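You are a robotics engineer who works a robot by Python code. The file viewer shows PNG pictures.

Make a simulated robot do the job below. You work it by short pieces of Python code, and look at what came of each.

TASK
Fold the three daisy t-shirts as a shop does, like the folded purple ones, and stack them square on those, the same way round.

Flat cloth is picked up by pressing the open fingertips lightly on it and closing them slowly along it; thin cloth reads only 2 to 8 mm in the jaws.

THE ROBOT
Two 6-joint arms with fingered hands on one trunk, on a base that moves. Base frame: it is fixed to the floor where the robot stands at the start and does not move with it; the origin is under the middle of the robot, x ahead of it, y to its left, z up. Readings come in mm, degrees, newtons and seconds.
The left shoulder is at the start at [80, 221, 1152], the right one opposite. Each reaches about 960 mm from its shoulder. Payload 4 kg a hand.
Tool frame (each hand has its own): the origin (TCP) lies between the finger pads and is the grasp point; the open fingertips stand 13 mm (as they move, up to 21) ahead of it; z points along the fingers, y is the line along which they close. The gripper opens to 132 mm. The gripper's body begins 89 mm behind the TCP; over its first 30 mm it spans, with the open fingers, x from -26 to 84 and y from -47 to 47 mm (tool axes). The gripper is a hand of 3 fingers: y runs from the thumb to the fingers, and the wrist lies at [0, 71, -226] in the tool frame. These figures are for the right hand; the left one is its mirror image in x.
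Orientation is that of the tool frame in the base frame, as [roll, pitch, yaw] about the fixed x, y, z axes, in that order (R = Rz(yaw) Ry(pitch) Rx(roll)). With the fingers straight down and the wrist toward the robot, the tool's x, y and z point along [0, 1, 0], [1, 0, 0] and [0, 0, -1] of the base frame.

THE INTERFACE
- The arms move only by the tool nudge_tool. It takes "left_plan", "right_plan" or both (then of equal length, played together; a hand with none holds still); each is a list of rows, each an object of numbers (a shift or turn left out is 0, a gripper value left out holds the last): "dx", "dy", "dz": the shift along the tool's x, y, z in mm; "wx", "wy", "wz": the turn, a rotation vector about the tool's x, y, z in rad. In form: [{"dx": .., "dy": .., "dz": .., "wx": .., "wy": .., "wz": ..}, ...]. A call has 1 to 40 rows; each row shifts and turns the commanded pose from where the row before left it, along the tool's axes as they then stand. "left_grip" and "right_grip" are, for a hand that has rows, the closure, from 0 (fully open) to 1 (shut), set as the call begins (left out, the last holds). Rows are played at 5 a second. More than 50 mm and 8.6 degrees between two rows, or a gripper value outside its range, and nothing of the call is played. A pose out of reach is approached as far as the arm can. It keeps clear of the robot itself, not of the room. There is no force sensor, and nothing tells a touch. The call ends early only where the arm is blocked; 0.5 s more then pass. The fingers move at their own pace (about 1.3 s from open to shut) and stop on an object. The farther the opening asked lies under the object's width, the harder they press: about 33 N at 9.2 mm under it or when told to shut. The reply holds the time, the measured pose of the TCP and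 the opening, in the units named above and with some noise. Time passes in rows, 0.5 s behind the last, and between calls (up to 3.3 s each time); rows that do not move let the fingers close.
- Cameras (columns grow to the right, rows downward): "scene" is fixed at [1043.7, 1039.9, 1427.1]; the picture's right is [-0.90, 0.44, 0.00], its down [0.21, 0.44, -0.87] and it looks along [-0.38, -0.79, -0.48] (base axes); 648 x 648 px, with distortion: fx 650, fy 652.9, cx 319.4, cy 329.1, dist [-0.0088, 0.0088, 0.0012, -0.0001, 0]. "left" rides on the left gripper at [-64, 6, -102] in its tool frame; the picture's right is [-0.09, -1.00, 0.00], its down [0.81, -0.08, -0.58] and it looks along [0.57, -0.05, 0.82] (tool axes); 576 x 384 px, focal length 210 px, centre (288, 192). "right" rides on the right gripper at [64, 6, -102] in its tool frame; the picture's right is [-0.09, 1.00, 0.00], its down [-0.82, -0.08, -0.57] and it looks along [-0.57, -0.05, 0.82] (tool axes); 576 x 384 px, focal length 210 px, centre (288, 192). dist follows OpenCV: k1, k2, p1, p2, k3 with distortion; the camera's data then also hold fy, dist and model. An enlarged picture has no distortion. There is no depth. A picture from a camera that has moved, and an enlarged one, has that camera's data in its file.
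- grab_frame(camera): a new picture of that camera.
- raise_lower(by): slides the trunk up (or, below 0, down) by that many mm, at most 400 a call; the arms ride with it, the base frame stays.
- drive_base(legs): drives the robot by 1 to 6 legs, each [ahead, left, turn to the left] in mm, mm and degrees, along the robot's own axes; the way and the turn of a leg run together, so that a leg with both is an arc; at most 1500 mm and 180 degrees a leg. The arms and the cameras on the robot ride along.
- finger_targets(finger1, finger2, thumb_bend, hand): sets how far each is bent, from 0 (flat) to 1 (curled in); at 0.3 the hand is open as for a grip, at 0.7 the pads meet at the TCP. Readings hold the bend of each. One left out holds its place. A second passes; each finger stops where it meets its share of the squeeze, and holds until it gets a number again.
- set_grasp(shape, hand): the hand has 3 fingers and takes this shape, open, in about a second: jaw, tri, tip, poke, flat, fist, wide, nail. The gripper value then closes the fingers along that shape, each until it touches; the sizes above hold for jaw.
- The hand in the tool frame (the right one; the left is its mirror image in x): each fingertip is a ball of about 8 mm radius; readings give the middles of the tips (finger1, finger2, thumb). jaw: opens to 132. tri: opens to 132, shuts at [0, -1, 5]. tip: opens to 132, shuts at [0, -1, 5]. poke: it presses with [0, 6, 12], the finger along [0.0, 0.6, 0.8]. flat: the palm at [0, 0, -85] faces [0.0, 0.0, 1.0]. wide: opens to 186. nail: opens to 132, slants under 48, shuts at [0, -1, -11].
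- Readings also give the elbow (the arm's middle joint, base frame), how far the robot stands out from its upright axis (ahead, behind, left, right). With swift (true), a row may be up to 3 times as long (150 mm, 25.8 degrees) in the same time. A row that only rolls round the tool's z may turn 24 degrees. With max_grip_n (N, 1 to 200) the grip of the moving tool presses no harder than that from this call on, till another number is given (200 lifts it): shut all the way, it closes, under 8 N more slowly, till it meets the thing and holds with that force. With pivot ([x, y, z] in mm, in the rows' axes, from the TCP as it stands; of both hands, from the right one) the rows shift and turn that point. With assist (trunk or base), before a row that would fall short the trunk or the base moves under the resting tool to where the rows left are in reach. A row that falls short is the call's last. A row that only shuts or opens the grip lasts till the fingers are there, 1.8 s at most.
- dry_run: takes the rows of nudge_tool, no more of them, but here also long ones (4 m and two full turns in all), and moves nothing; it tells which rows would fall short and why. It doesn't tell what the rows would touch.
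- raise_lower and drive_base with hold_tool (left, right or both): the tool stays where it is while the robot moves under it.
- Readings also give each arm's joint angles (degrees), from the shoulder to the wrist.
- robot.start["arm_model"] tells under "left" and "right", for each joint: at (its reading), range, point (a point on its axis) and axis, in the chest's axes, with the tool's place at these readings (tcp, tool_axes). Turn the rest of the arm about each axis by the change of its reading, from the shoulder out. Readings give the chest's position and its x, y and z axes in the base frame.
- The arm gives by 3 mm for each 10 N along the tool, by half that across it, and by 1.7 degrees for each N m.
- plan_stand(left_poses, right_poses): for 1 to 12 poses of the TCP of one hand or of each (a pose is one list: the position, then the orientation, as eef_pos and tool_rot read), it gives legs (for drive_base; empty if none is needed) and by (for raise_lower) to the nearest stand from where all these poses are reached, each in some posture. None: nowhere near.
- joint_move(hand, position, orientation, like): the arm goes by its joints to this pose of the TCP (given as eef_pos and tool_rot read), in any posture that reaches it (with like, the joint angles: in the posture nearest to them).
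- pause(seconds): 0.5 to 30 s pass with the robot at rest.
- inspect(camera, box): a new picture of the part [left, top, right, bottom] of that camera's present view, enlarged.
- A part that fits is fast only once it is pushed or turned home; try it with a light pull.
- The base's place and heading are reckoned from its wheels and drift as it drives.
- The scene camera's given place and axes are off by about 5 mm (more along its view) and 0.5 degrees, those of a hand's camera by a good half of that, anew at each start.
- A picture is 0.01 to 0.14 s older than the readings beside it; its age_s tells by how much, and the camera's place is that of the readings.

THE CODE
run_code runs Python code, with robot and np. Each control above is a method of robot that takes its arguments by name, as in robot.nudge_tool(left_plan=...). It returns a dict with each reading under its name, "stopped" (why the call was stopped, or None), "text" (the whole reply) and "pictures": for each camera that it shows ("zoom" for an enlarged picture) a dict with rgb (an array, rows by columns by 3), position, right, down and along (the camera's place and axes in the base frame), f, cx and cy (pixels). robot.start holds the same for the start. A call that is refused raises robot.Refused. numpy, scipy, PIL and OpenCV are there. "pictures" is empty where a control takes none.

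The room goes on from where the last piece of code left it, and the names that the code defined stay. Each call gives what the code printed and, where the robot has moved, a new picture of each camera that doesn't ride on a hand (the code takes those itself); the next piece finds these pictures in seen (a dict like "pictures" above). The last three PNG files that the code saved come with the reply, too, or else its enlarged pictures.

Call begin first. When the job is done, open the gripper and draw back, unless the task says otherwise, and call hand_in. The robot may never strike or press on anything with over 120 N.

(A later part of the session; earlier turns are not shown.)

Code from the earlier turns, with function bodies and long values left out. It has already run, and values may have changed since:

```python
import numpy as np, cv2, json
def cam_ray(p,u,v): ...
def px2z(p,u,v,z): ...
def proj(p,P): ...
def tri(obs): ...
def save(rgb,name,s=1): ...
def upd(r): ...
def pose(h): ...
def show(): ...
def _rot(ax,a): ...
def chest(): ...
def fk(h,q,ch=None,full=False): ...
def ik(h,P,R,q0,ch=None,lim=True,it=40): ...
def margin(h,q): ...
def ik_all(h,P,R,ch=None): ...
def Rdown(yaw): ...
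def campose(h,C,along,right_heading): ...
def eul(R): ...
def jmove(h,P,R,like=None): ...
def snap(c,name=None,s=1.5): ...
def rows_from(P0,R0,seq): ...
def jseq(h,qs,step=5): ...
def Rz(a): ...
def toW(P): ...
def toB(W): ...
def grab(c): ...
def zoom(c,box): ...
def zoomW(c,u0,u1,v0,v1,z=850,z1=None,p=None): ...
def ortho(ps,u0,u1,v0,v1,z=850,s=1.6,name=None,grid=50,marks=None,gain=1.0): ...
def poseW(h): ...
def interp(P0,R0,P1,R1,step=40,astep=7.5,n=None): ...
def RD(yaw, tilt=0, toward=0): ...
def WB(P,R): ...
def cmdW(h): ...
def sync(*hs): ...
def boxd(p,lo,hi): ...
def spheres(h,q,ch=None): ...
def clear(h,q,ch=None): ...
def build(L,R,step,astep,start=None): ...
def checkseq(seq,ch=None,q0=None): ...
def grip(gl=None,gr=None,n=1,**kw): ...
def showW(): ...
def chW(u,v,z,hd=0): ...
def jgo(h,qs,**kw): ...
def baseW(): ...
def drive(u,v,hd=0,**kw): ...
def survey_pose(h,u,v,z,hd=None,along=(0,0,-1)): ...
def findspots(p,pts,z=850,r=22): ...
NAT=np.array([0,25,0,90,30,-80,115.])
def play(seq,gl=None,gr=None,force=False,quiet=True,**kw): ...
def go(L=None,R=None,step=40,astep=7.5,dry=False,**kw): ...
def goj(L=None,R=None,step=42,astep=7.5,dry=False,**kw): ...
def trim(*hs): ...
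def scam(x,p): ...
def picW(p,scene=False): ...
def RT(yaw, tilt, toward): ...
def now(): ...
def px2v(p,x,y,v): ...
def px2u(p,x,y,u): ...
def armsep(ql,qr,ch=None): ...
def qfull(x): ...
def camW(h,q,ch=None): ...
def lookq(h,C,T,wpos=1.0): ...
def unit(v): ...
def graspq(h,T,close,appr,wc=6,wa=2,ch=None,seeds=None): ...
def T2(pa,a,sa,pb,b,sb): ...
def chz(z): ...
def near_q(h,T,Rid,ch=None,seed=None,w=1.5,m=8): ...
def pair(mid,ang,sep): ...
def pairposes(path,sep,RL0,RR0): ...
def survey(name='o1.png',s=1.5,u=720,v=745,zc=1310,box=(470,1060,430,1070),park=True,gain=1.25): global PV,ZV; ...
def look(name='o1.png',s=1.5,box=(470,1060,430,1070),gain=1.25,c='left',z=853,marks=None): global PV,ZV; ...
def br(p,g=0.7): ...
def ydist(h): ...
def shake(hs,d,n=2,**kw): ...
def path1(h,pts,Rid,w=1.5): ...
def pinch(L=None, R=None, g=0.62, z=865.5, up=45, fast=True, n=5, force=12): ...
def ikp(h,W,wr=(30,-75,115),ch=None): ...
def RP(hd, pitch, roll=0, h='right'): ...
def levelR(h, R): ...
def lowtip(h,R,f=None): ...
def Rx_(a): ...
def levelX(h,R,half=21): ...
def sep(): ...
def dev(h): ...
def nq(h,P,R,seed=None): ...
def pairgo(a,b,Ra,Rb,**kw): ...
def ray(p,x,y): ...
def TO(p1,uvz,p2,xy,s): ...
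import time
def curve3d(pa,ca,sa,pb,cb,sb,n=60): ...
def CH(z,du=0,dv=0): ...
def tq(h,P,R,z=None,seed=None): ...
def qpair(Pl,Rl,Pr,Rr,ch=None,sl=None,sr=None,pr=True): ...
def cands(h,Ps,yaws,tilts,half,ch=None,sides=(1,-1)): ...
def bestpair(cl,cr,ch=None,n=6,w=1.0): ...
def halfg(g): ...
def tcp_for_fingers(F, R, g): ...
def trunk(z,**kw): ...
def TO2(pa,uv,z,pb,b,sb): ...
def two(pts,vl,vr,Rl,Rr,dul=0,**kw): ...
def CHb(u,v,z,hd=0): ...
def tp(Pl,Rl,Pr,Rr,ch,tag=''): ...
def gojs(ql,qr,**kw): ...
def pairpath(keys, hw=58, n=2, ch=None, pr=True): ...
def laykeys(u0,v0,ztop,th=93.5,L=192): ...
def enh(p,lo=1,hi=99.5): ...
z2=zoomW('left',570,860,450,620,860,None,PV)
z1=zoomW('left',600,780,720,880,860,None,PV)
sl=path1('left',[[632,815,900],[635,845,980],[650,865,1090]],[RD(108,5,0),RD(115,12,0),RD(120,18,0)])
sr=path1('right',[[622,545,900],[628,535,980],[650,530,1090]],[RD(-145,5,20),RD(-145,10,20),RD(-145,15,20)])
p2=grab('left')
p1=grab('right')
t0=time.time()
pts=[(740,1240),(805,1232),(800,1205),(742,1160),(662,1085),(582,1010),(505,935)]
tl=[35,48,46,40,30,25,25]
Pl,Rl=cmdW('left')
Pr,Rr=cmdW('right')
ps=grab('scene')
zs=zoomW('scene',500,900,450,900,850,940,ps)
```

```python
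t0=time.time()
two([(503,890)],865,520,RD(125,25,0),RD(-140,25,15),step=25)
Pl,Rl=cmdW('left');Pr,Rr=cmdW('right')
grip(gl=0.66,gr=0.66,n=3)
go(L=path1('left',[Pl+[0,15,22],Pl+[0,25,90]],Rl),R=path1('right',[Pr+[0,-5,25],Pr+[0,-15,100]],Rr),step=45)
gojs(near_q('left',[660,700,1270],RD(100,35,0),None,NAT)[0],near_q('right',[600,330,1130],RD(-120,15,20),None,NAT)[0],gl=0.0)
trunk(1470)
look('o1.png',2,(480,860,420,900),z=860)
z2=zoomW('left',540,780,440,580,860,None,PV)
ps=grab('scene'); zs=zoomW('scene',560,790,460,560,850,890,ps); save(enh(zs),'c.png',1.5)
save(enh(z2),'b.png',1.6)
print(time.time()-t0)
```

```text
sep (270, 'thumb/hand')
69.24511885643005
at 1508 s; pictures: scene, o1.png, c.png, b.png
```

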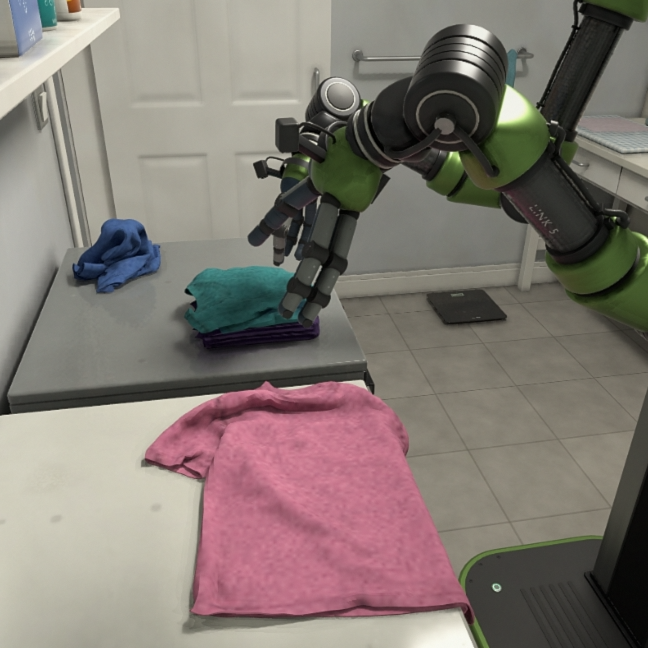

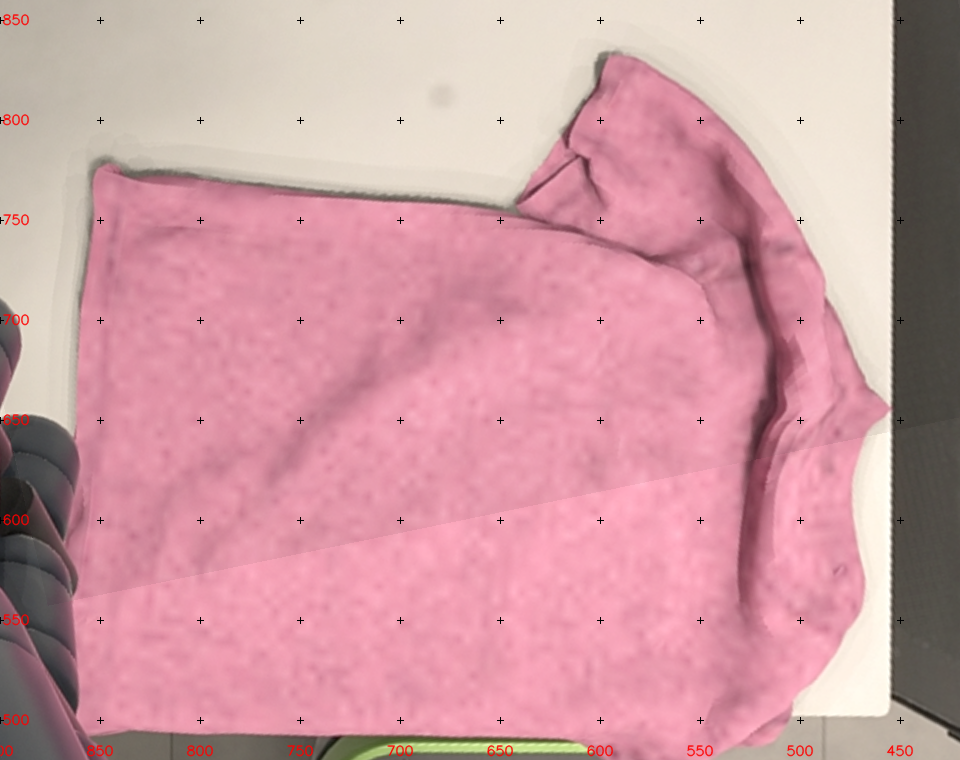

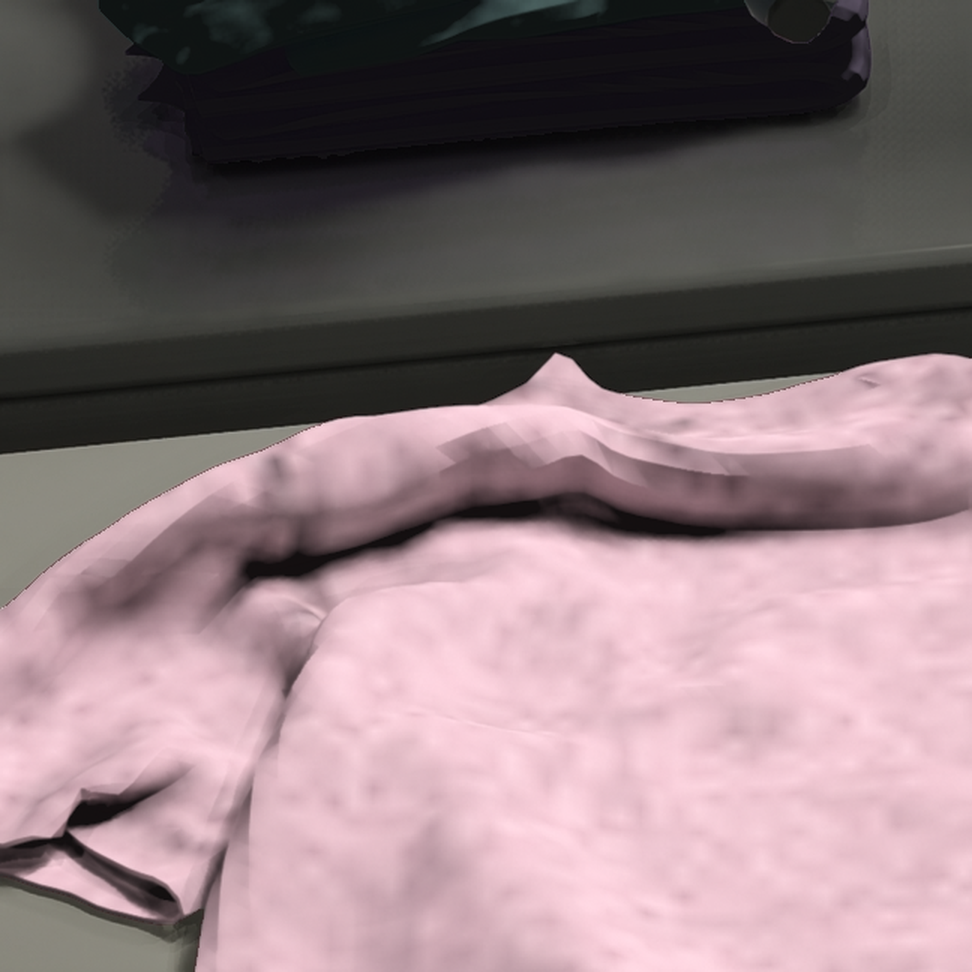

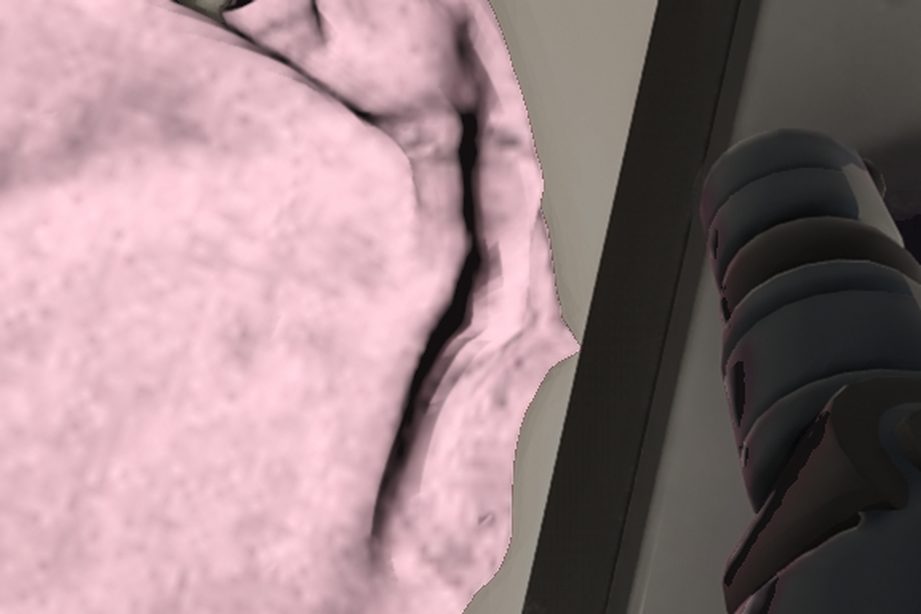

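```python
t0=time.time()
Rl=RD(172);Rr=RD(-156)
print(tq('left',[711,840,865],Rl),tq('right',[689,491,865],Rr))
pinch(L=(711,840,Rl,864.8),R=(689,491,Rr,865.0),g=0.76,up=60,n=6,force=18)
sl=path1('left',[[708,844,915],[690,847,1000],[660,848,1110],[640,848,1200]],RD(170,8,0))
sr=path1('right',[[689,489,915],[680,487,1000],[655,487,1110],[640,487,1200]],RD(-158,10,15))
go(L=sl,R=sr,step=45)
print(dev('left'),dev('right'),ydist('left'),ydist('right'),sep())
ps=grab('scene'); zs=zoomW('scene',560,750,480,880,860,1230,ps); save(br(zs,1.4),'c.png',1.4)
p2=grab('left'); save(br(p2,1.2),'b.png',1.3)
p1=grab('right'); save(br(p1,1.2),'a.png',1.3)
print(time.time()-t0)
```

```text
[  8  28  57  15 -47 157] e0 a1 (50, 'fing/tops') [-13  27  59  11 -47 164] e0 a1 (50, 'fing/tops')
left [708.5 842.2 867.5] [13.7 14.6] 0.0
right [690.7 491.4 865.8] [12.4 12.5] 0.0
[-3.   0.6 -1.1] [-1.5  1.6 -1.8] [11.4 12.1] [11.3 11.5] 360.01115260502706
131.22086215019226
at 1520 s; pictures: scene, c.png, b.png, a.png
```

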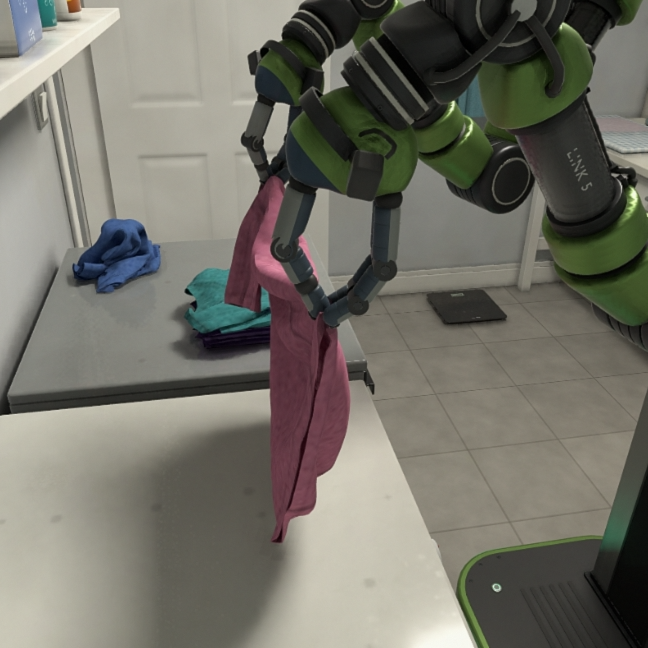

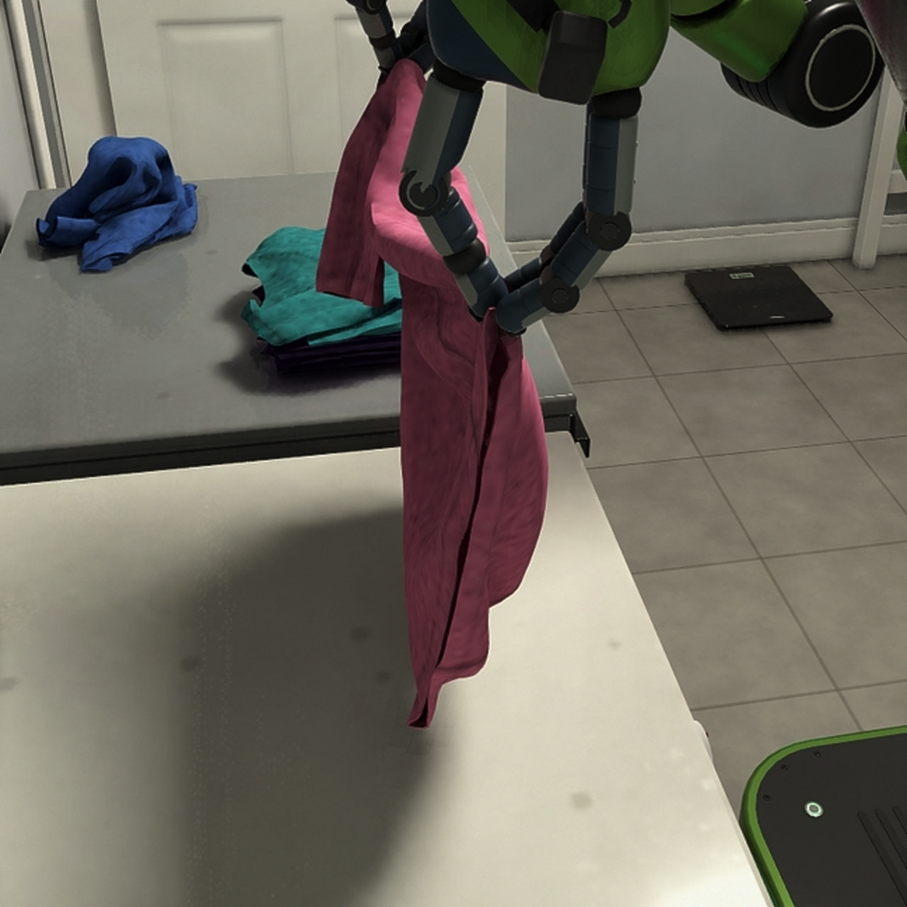

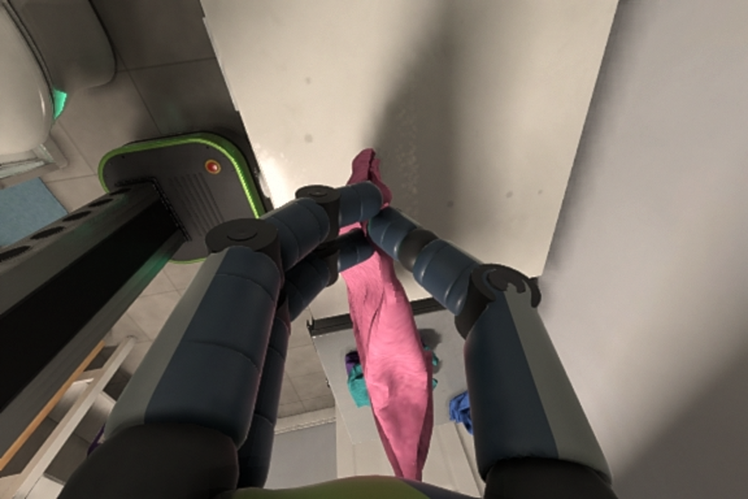

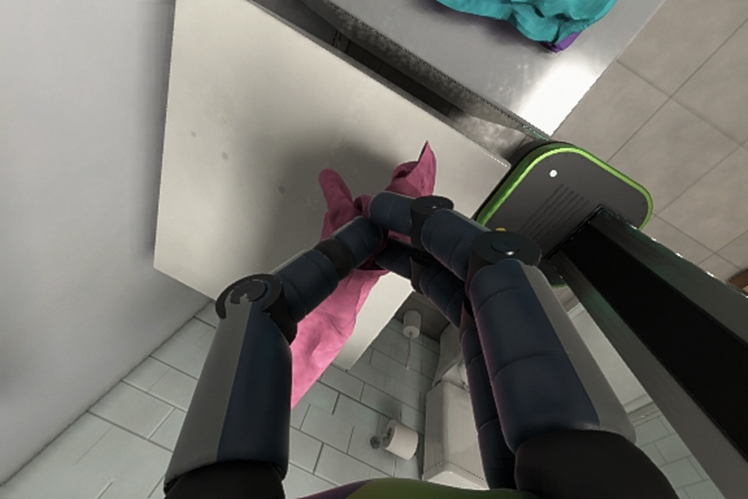

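```python
t0=time.time()
drive(0,557)
pts=[(690,1205),(800,1195),(795,1160),(745,1120),(685,1068),(625,1028),(565,1020),(512,1020)]
tl=[25,40,38,30,20,12,8,5]
two(pts,851,489,[RD(170,t,-5) for t in tl],[RD(-160,t,15) for t in tl],dul=0,step=40)
print(dev('left'),dev('right'),ydist('left'),ydist('right'))
ps=grab('scene'); zs=zoomW('scene',480,800,450,900,850,1030,ps); save(br(zs,1.4),'c.png',1.5)
p1=grab('right'); save(br(p1,1.3),'a.png',1.3)
p2=grab('left'); save(br(p2,1.3),'b.png',1.3)
print(time.time()-t0)
```

```text
base [ -7.1 559.6  -0.2]
[-0.4 -1.6  0.3] [-1.8 -0.   1.3] [11.4 12.1] [11.3 11.5]
105.91471576690674
at 1528 s; pictures: scene, c.png, a.png, b.png
```

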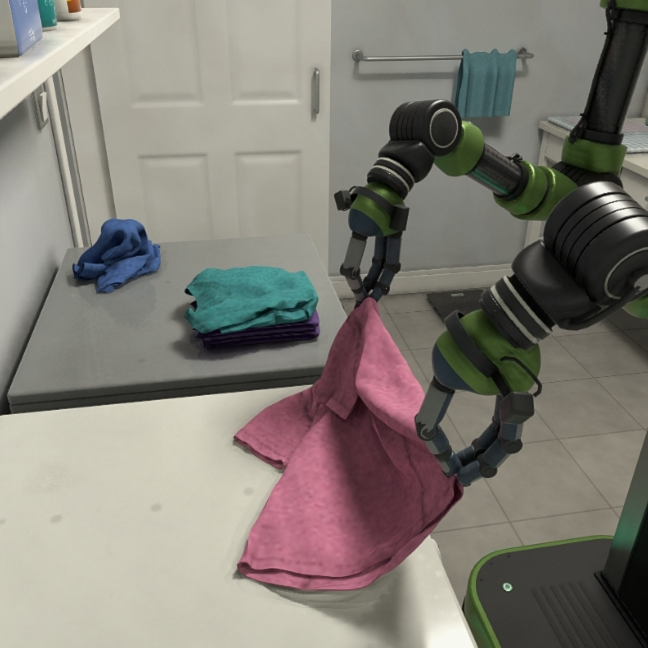

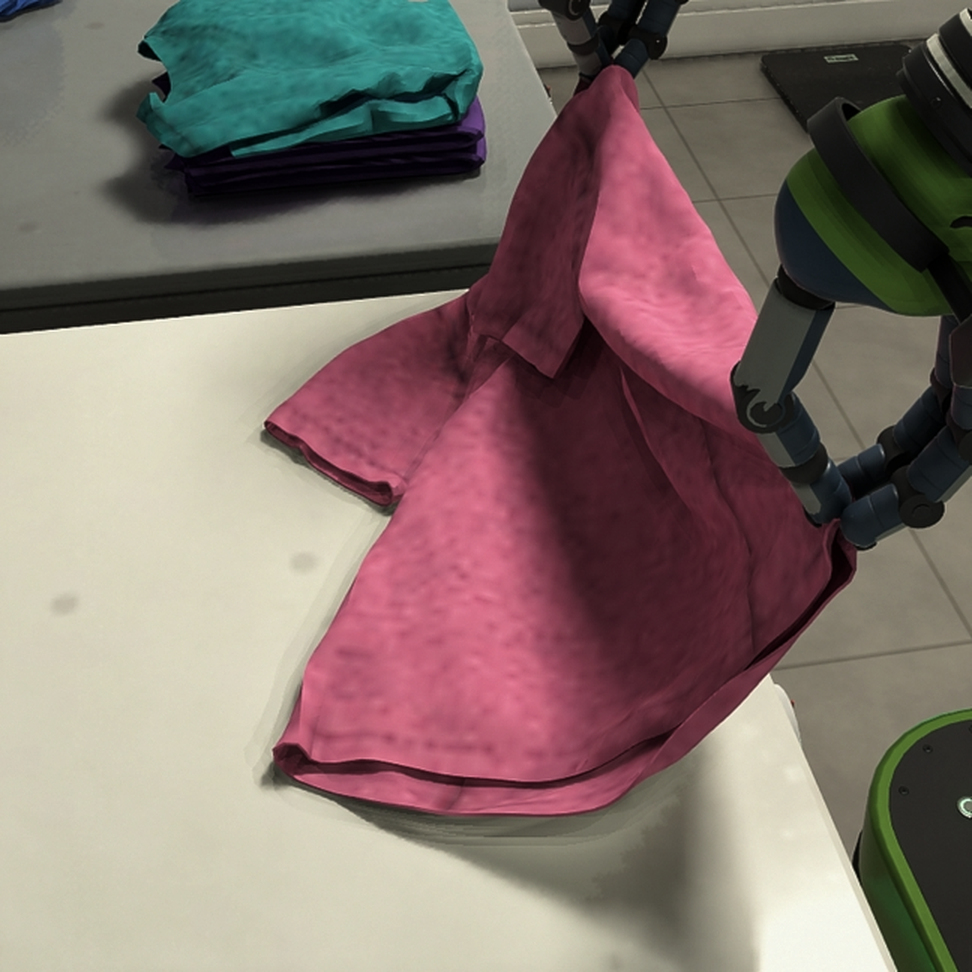

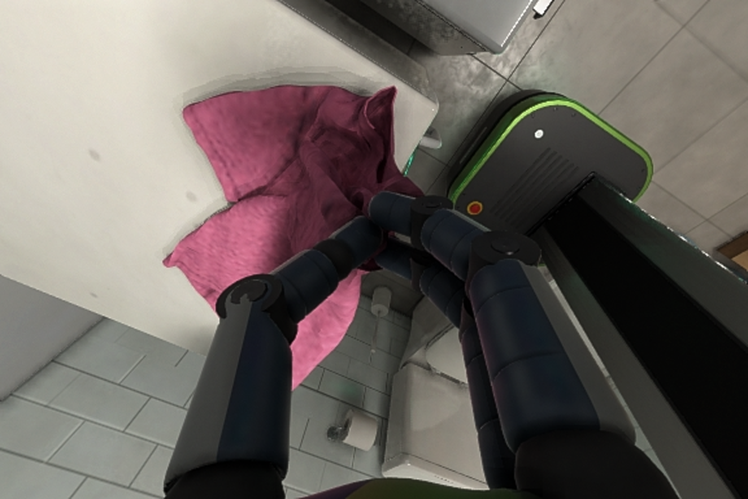

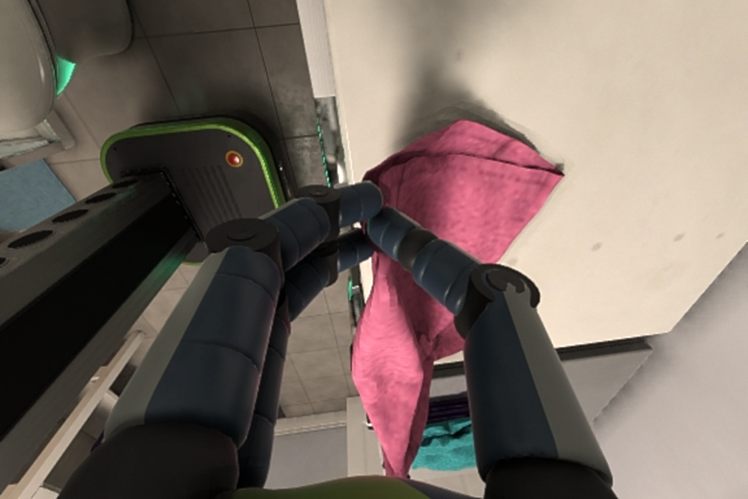

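```python
t0=time.time()
pts=[(600,1090),(720,1160),(810,1190),(805,1160),(750,1110),(680,1040),(600,960),(530,888)]
tl=[15,30,42,40,32,25,18,12]
two(pts,851,489,[RD(170,t,-5) for t in tl],[RD(-160,t,15) for t in tl],dul=0,step=46,astep=8)
Pl,Rl=cmdW('left')
go(L=[(Pl+[0,0,1],Rl),(Pl+[-2,0,2],Rl),(Pl+[-4,0,3],Rl),(Pl+[-15,10,25],Rl),(Pl+[-10,15,70],Rl)],gl=0.68,step=48)
goj(L=near_q('left',[590,830,1030],RD(100,30,0),None,NAT)[0],step=48,astep=8.3,gl=0.1)
PV=grab('left');z1=zoomW('left',500,700,740,900,860,None,PV); ortho([PV,dict(z1,rgb=enh(z1))],480,760,680,910,860,3.4,'a.png',grid=20)
ps=grab('scene'); zs=zoomW('scene',500,850,700,900,850,890,ps); save(enh(zs),'c.png',1.5)
print(time.time()-t0)
```

```text
101.19118118286133
at 1537 s; pictures: scene, a.png, c.png
```

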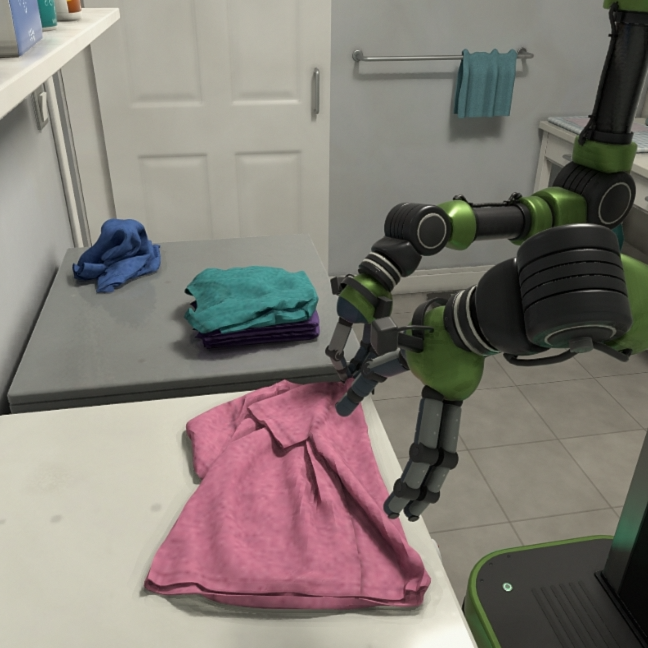

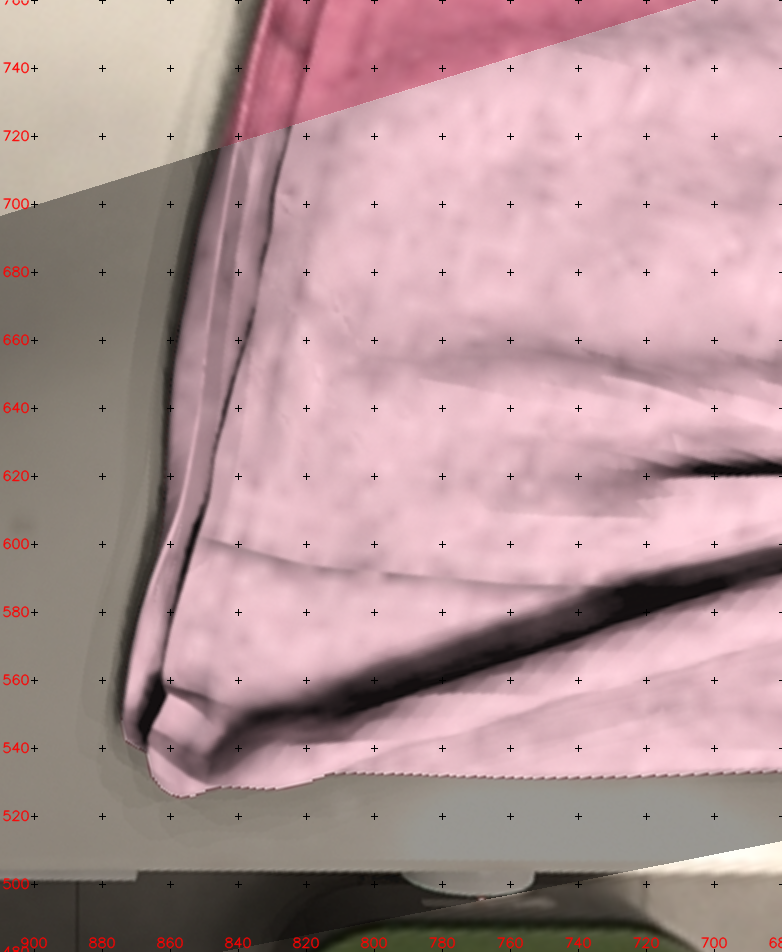

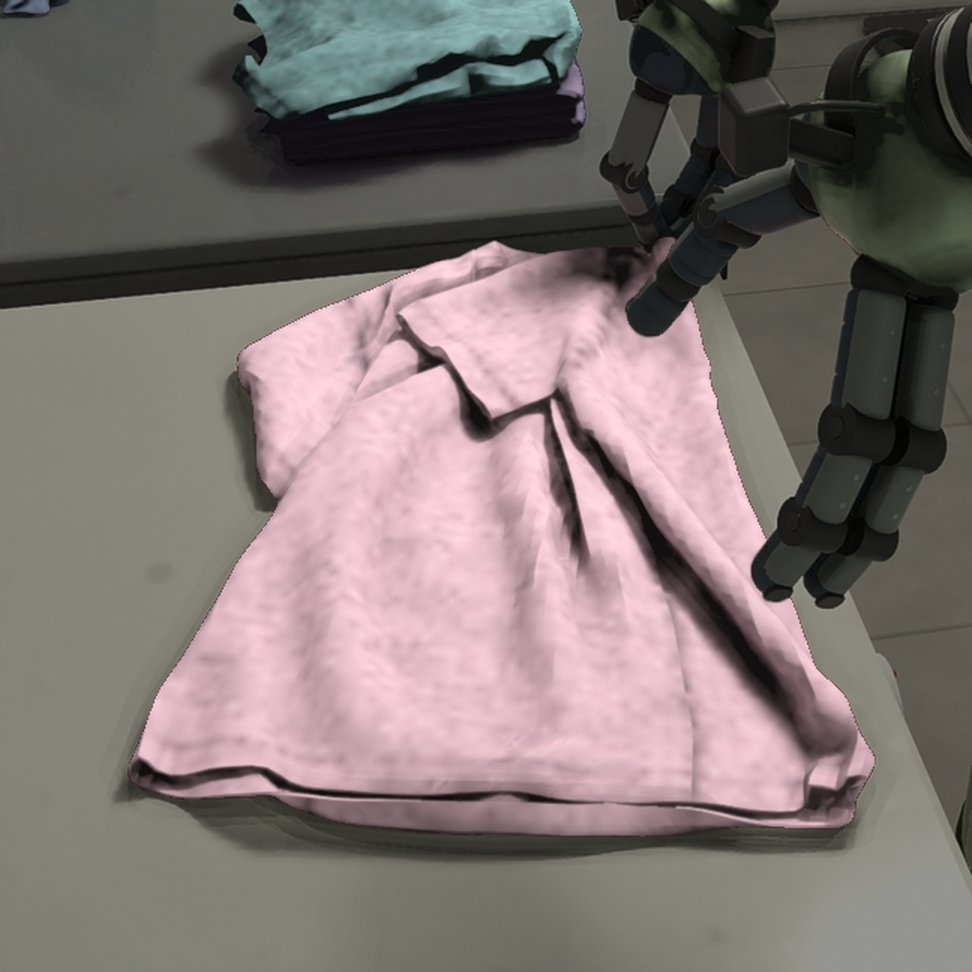

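```python
A=TO2(z1,(602,850),860,zs,(693,798),1.5)
B=TO2(z1,(588,737),860,zs,(668,592),1.5)
save(enh(z1),'a.png',1.7)
```

```text
[598. 851. 858.] [4.1, 4.1]
[583. 737. 855.] [4.9, 4.9]
at 1537 s; pictures: a.png
```

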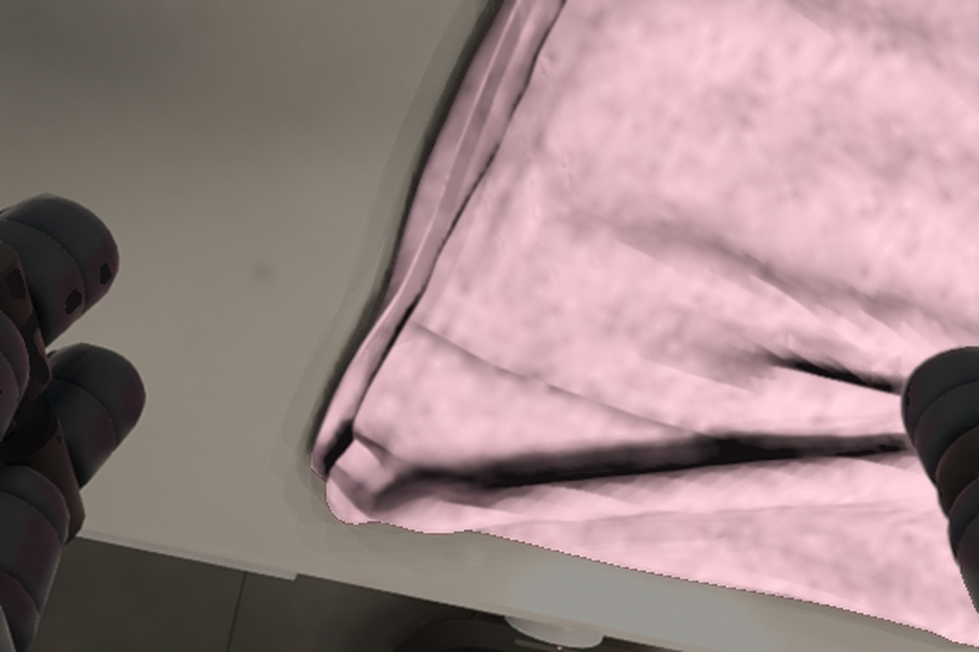

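```python
t0=time.time()
Rl=RD(172)
pinch(L=(598,835,Rl,869.5),g=0.76,up=45,n=6,force=16)
go(L=[([590,836,925],Rl)],step=25)
print(ydist('left'))
p2=grab('left'); save(br(p2,1.3),'b.png',1.3)
ps=grab('scene'); zs=zoomW('scene',500,750,750,900,850,940,ps); save(br(zs,1.3),'c.png',1.3)
print(time.time()-t0)
```

```text
left [595.2 833.6 870.4] [9.5 8.3] 0.0
[9.6 8.6]
77.6825385093689
at 1546 s; pictures: scene, b.png, c.png
```

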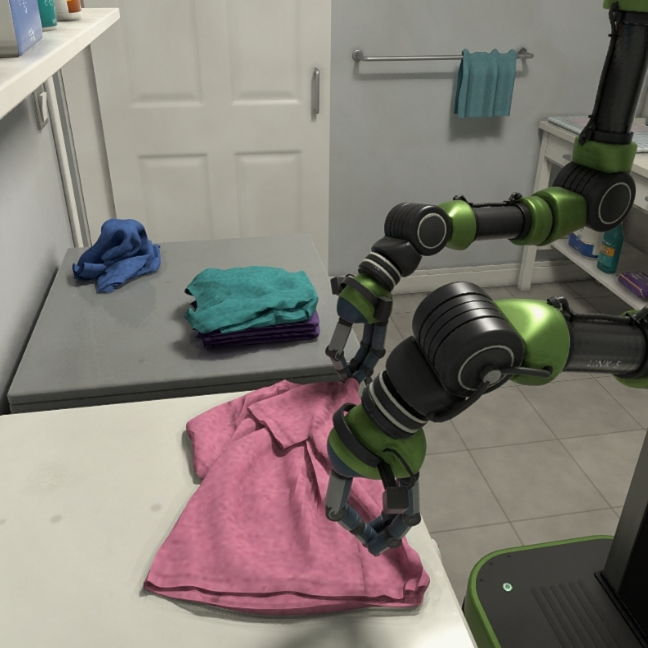

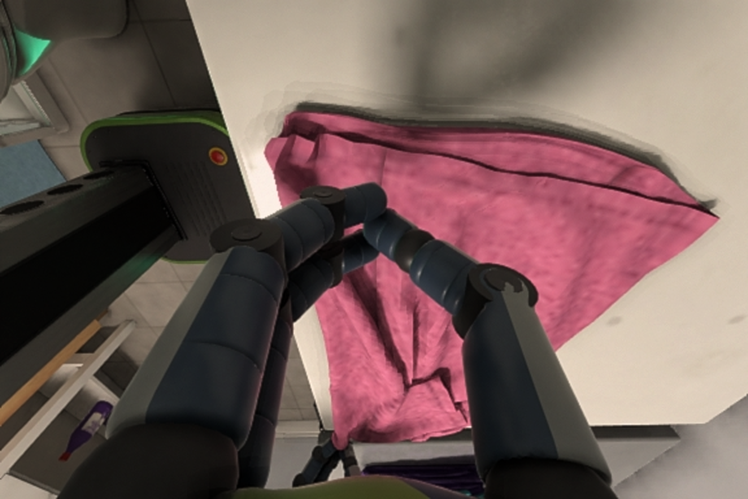

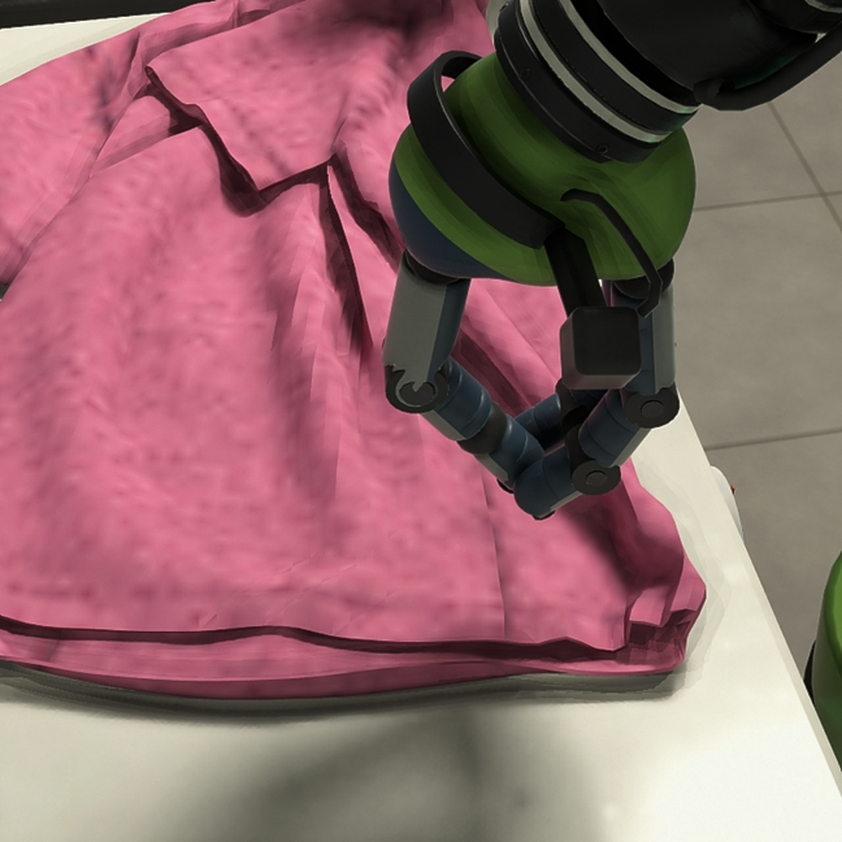

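```python
import inspect as _insp
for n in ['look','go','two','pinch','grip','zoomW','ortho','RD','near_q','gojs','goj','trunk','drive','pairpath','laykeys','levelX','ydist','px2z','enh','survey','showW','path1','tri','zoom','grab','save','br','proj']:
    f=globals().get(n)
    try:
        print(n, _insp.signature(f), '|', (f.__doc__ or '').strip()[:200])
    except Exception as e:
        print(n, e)
showW()
```

```text
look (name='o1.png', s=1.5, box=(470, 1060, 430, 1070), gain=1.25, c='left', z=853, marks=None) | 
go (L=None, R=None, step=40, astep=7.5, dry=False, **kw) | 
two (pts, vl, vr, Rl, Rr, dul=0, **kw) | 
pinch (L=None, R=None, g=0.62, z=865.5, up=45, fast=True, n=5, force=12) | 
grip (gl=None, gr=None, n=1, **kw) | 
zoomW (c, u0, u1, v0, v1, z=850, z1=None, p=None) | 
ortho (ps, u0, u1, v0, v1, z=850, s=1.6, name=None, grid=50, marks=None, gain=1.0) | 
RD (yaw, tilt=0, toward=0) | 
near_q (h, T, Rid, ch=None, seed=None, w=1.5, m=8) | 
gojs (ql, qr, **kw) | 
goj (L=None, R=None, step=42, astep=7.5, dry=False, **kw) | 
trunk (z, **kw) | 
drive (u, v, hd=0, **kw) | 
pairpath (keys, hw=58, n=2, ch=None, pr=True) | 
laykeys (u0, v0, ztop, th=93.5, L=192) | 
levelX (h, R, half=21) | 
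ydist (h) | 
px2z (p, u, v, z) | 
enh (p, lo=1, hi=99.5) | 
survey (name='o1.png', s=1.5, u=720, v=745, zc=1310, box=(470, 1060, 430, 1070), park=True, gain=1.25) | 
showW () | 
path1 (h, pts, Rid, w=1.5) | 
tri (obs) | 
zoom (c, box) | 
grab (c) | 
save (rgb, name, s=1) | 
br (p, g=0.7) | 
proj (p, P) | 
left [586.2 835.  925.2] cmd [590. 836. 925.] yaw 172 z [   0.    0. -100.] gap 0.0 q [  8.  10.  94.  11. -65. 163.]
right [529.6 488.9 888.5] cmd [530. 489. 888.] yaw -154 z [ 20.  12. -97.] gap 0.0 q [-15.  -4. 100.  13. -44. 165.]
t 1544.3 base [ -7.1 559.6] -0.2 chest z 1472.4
at 1546 s; pictures: none, as the robot has not moved
```

```python
p=grab('left'); save(br(p),'a1.png',2)
p2=grab('right'); save(br(p2),'a2.png',2)
z=zoomW('scene',480,1000,430,1000,p=None)
print(type(z))
try:
    save(br(z),'a3.png')
except Exception as e: print(e)
```

```text
<class 'dict'>
at 1551 s; pictures: a1.png, a2.png, a3.png
```

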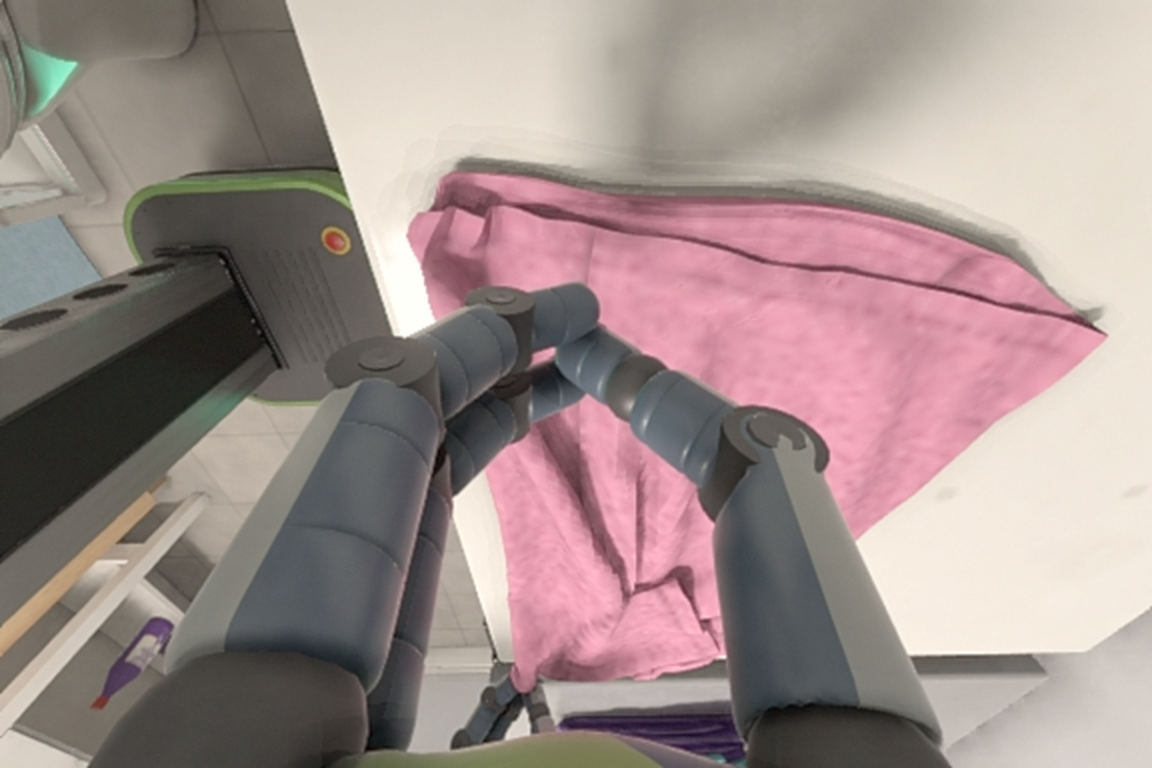

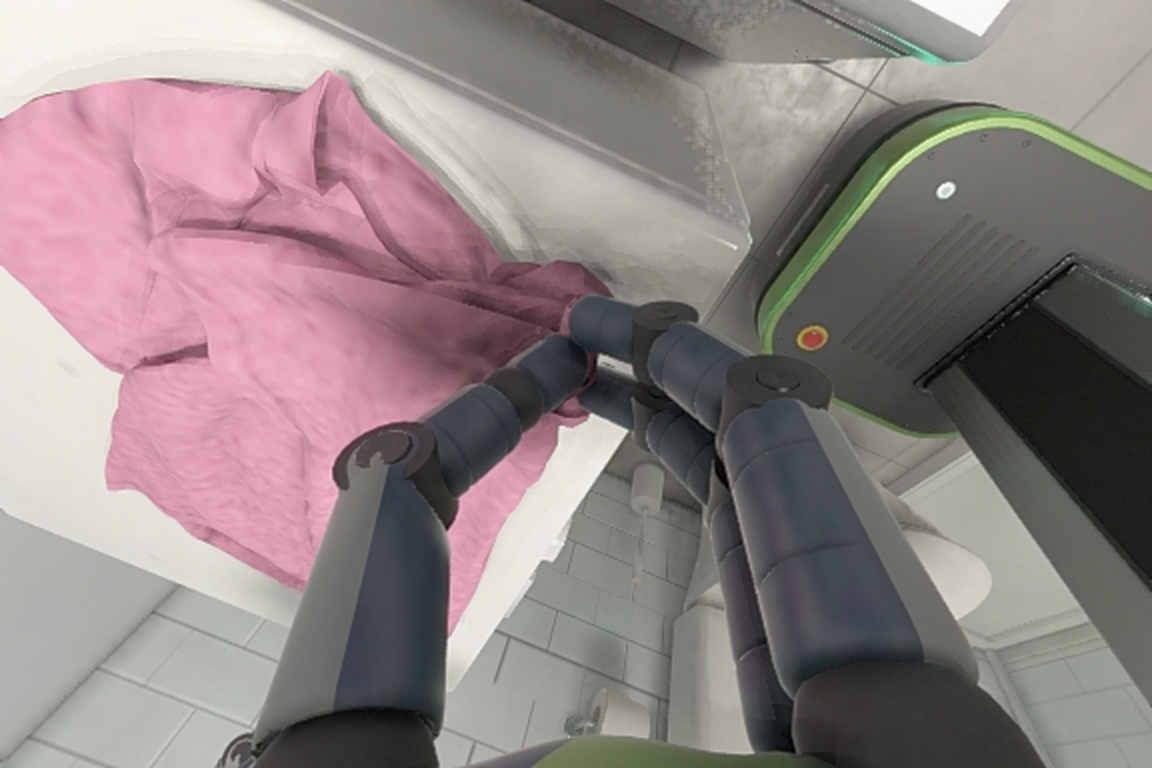

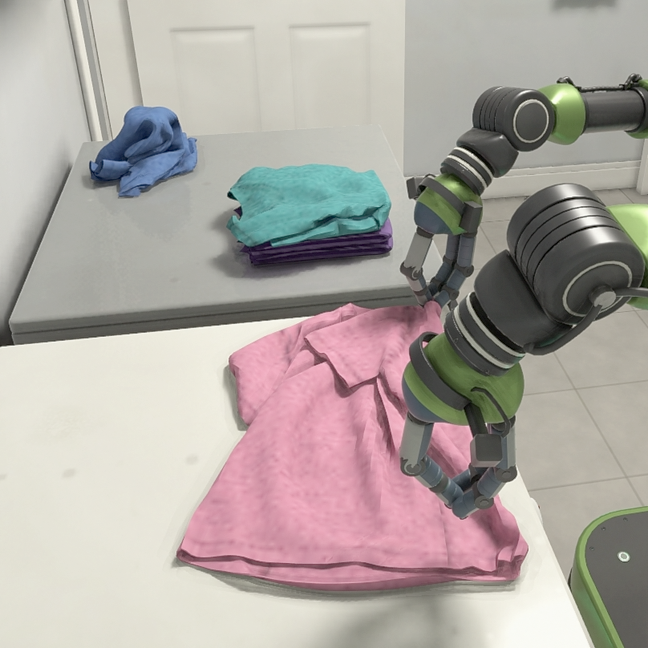

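```python
t0=time.time()
pl=grab('left')
# seam hem end in picture approx (592,222)/2
for px in [(592,222),(588,285),(1104,333),(452,173),(410,235)]:
    print(px, np.round(px2z(pl,px[0]/2,px[1]/2,860),0))
pinch(L=(596,832,RD(172),867.0),g=0.74,up=45,force=14)
print(ydist('left'))
p=grab('left'); save(br(p),'a1.png',2)
z=zoomW('scene',480,900,600,950); save(br(z),'a3.png')
showW(); print(time.time()-t0)
```

```text
(592, 222) [594. 859. 860.]
(588, 285) [592. 834. 860.]
(1104, 333) [821. 801. 860.]
(452, 173) [544. 878. 860.]
(410, 235) [524. 857. 860.]
left [594.6 830.3 867.4] [16.6 16.5] 0.0
[16.6 16.5]
left [594.6 830.3 867.4] cmd [596. 832. 867.] yaw 172 z [   0.    0. -100.] gap 0.0 q [  8.  10.  83.  12. -55. 161.]
right [529.7 488.8 888.6] cmd [530. 489. 888.] yaw -154 z [ 20.  12. -97.] gap 0.0 q [-15.  -4. 100.  13. -44. 165.]
t 1557.7 base [ -7.1 559.6] -0.2 chest z 1472.4
78.19153952598572
at 1558 s; pictures: scene, a1.png, a3.png
```

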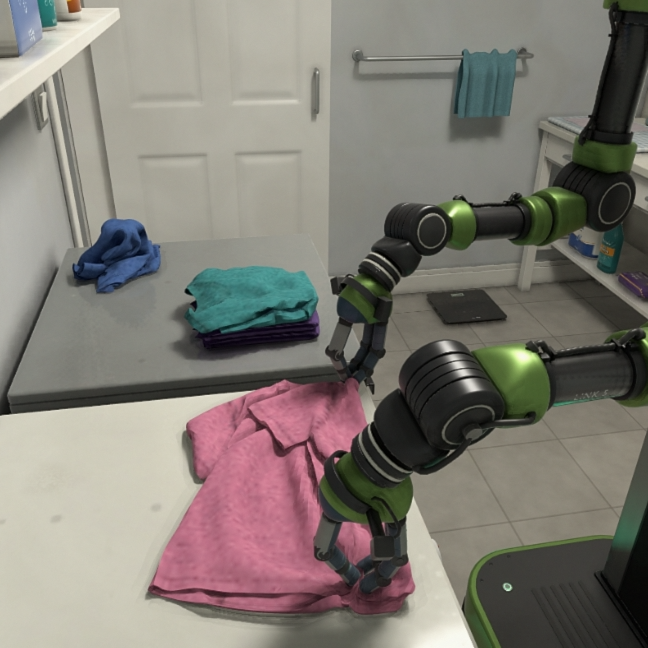

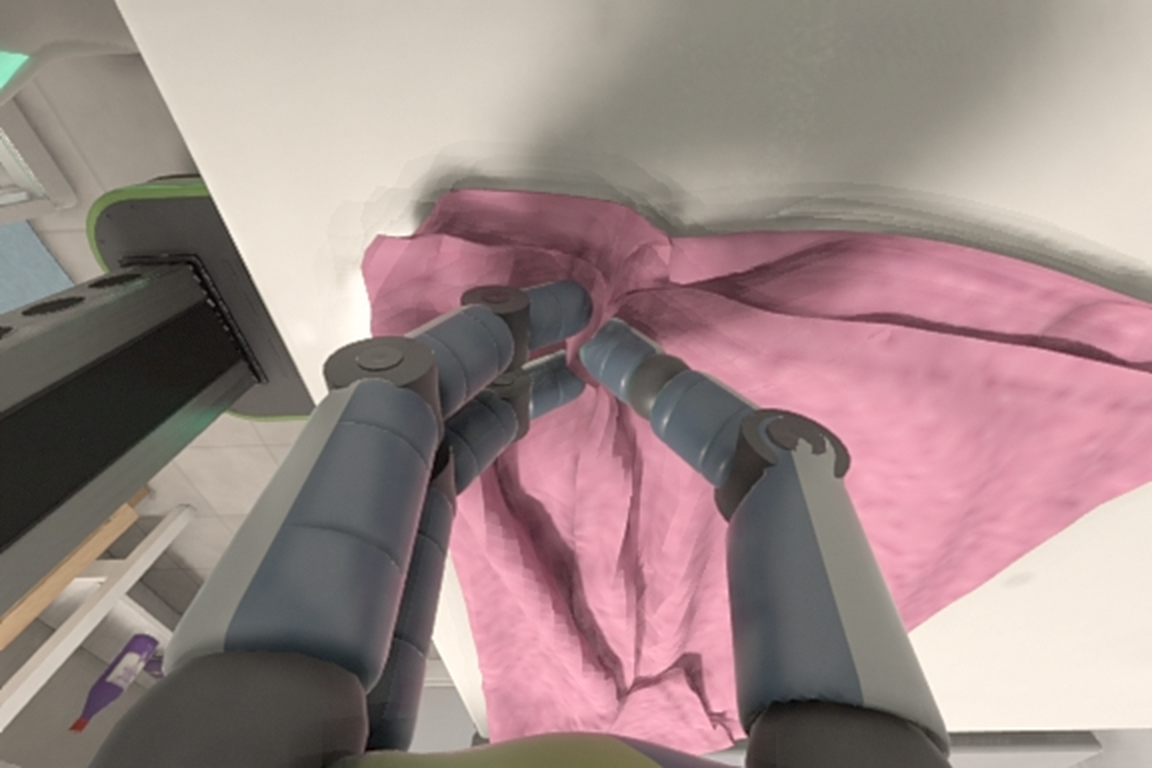

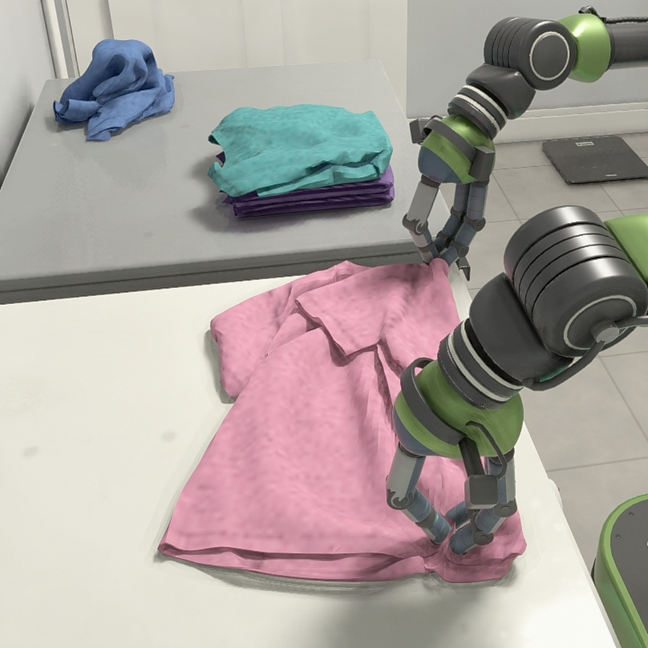

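```python
t0=time.time()
go(L=[([590,828,945],RD(172))])
print(ydist('left'))
z=zoomW('scene',480,900,700,950,z=850,z1=960); save(br(z),'a3.png')
showW(); print(time.time()-t0)
```

```text
[13.2 12.1]
left [587.5 827.5 944.2] cmd [590. 828. 945.] yaw 172 z [   0.    0. -100.] gap 0.0 q [  7.  10.  96.  10. -68. 164.]
right [529.7 488.8 888.5] cmd [530. 489. 888.] yaw -154 z [ 20.  12. -97.] gap 0.0 q [-15.  -4. 100.  13. -44. 165.]
t 1559.3 base [ -7.1 559.6] -0.2 chest z 1472.4
36.729947328567505
at 1560 s; pictures: scene, a3.png
```

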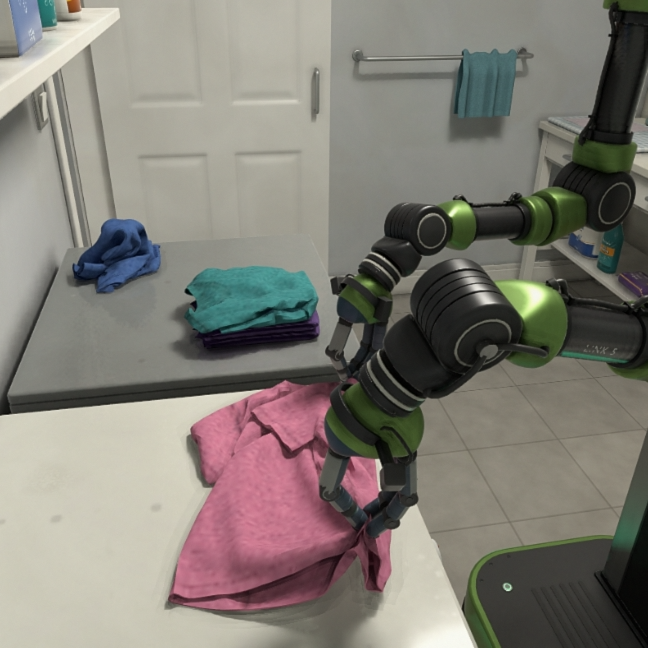

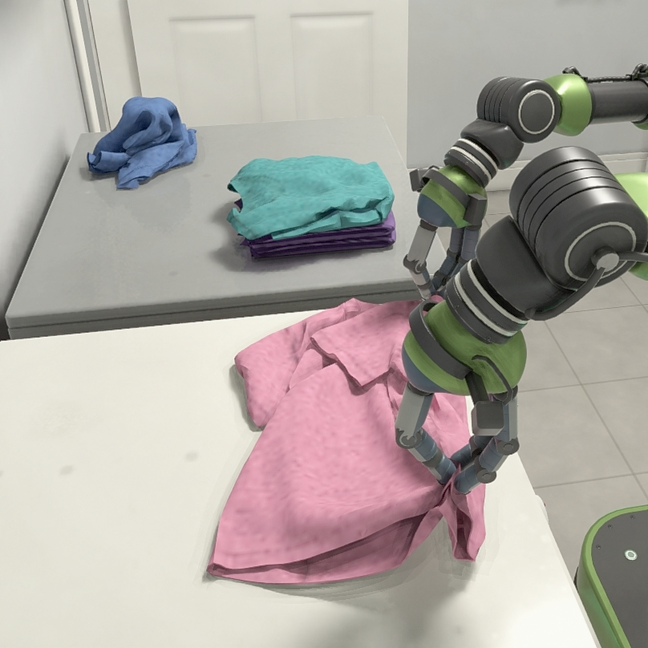

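```python
t0=time.time()
go(L=[([590,828,884],RD(172))])
grip(gl=0.72,n=3)
go(L=[([590,828,925],RD(172))])
p=grab('left'); save(br(p),'a1.png',2)
z=zoomW('scene',520,720,780,900,z=850,z1=900); save(br(z),'a3.png')
showW(); print(time.time()-t0)
```

```text
left [588.3 827.  924.8] cmd [590. 828. 925.] yaw 172 z [   0.    0. -100.] gap 36.6 q [  7.  10.  94.  11. -65. 164.]
right [529.3 490.  888.1] cmd [530. 489. 888.] yaw -154 z [ 20.  12. -97.] gap 0.0 q [-15.  -4. 100.  13. -44. 165.]
t 1563.6 base [ -7.1 559.6] -0.2 chest z 1472.4
51.49954676628113
at 1564 s; pictures: scene, a1.png, a3.png
```

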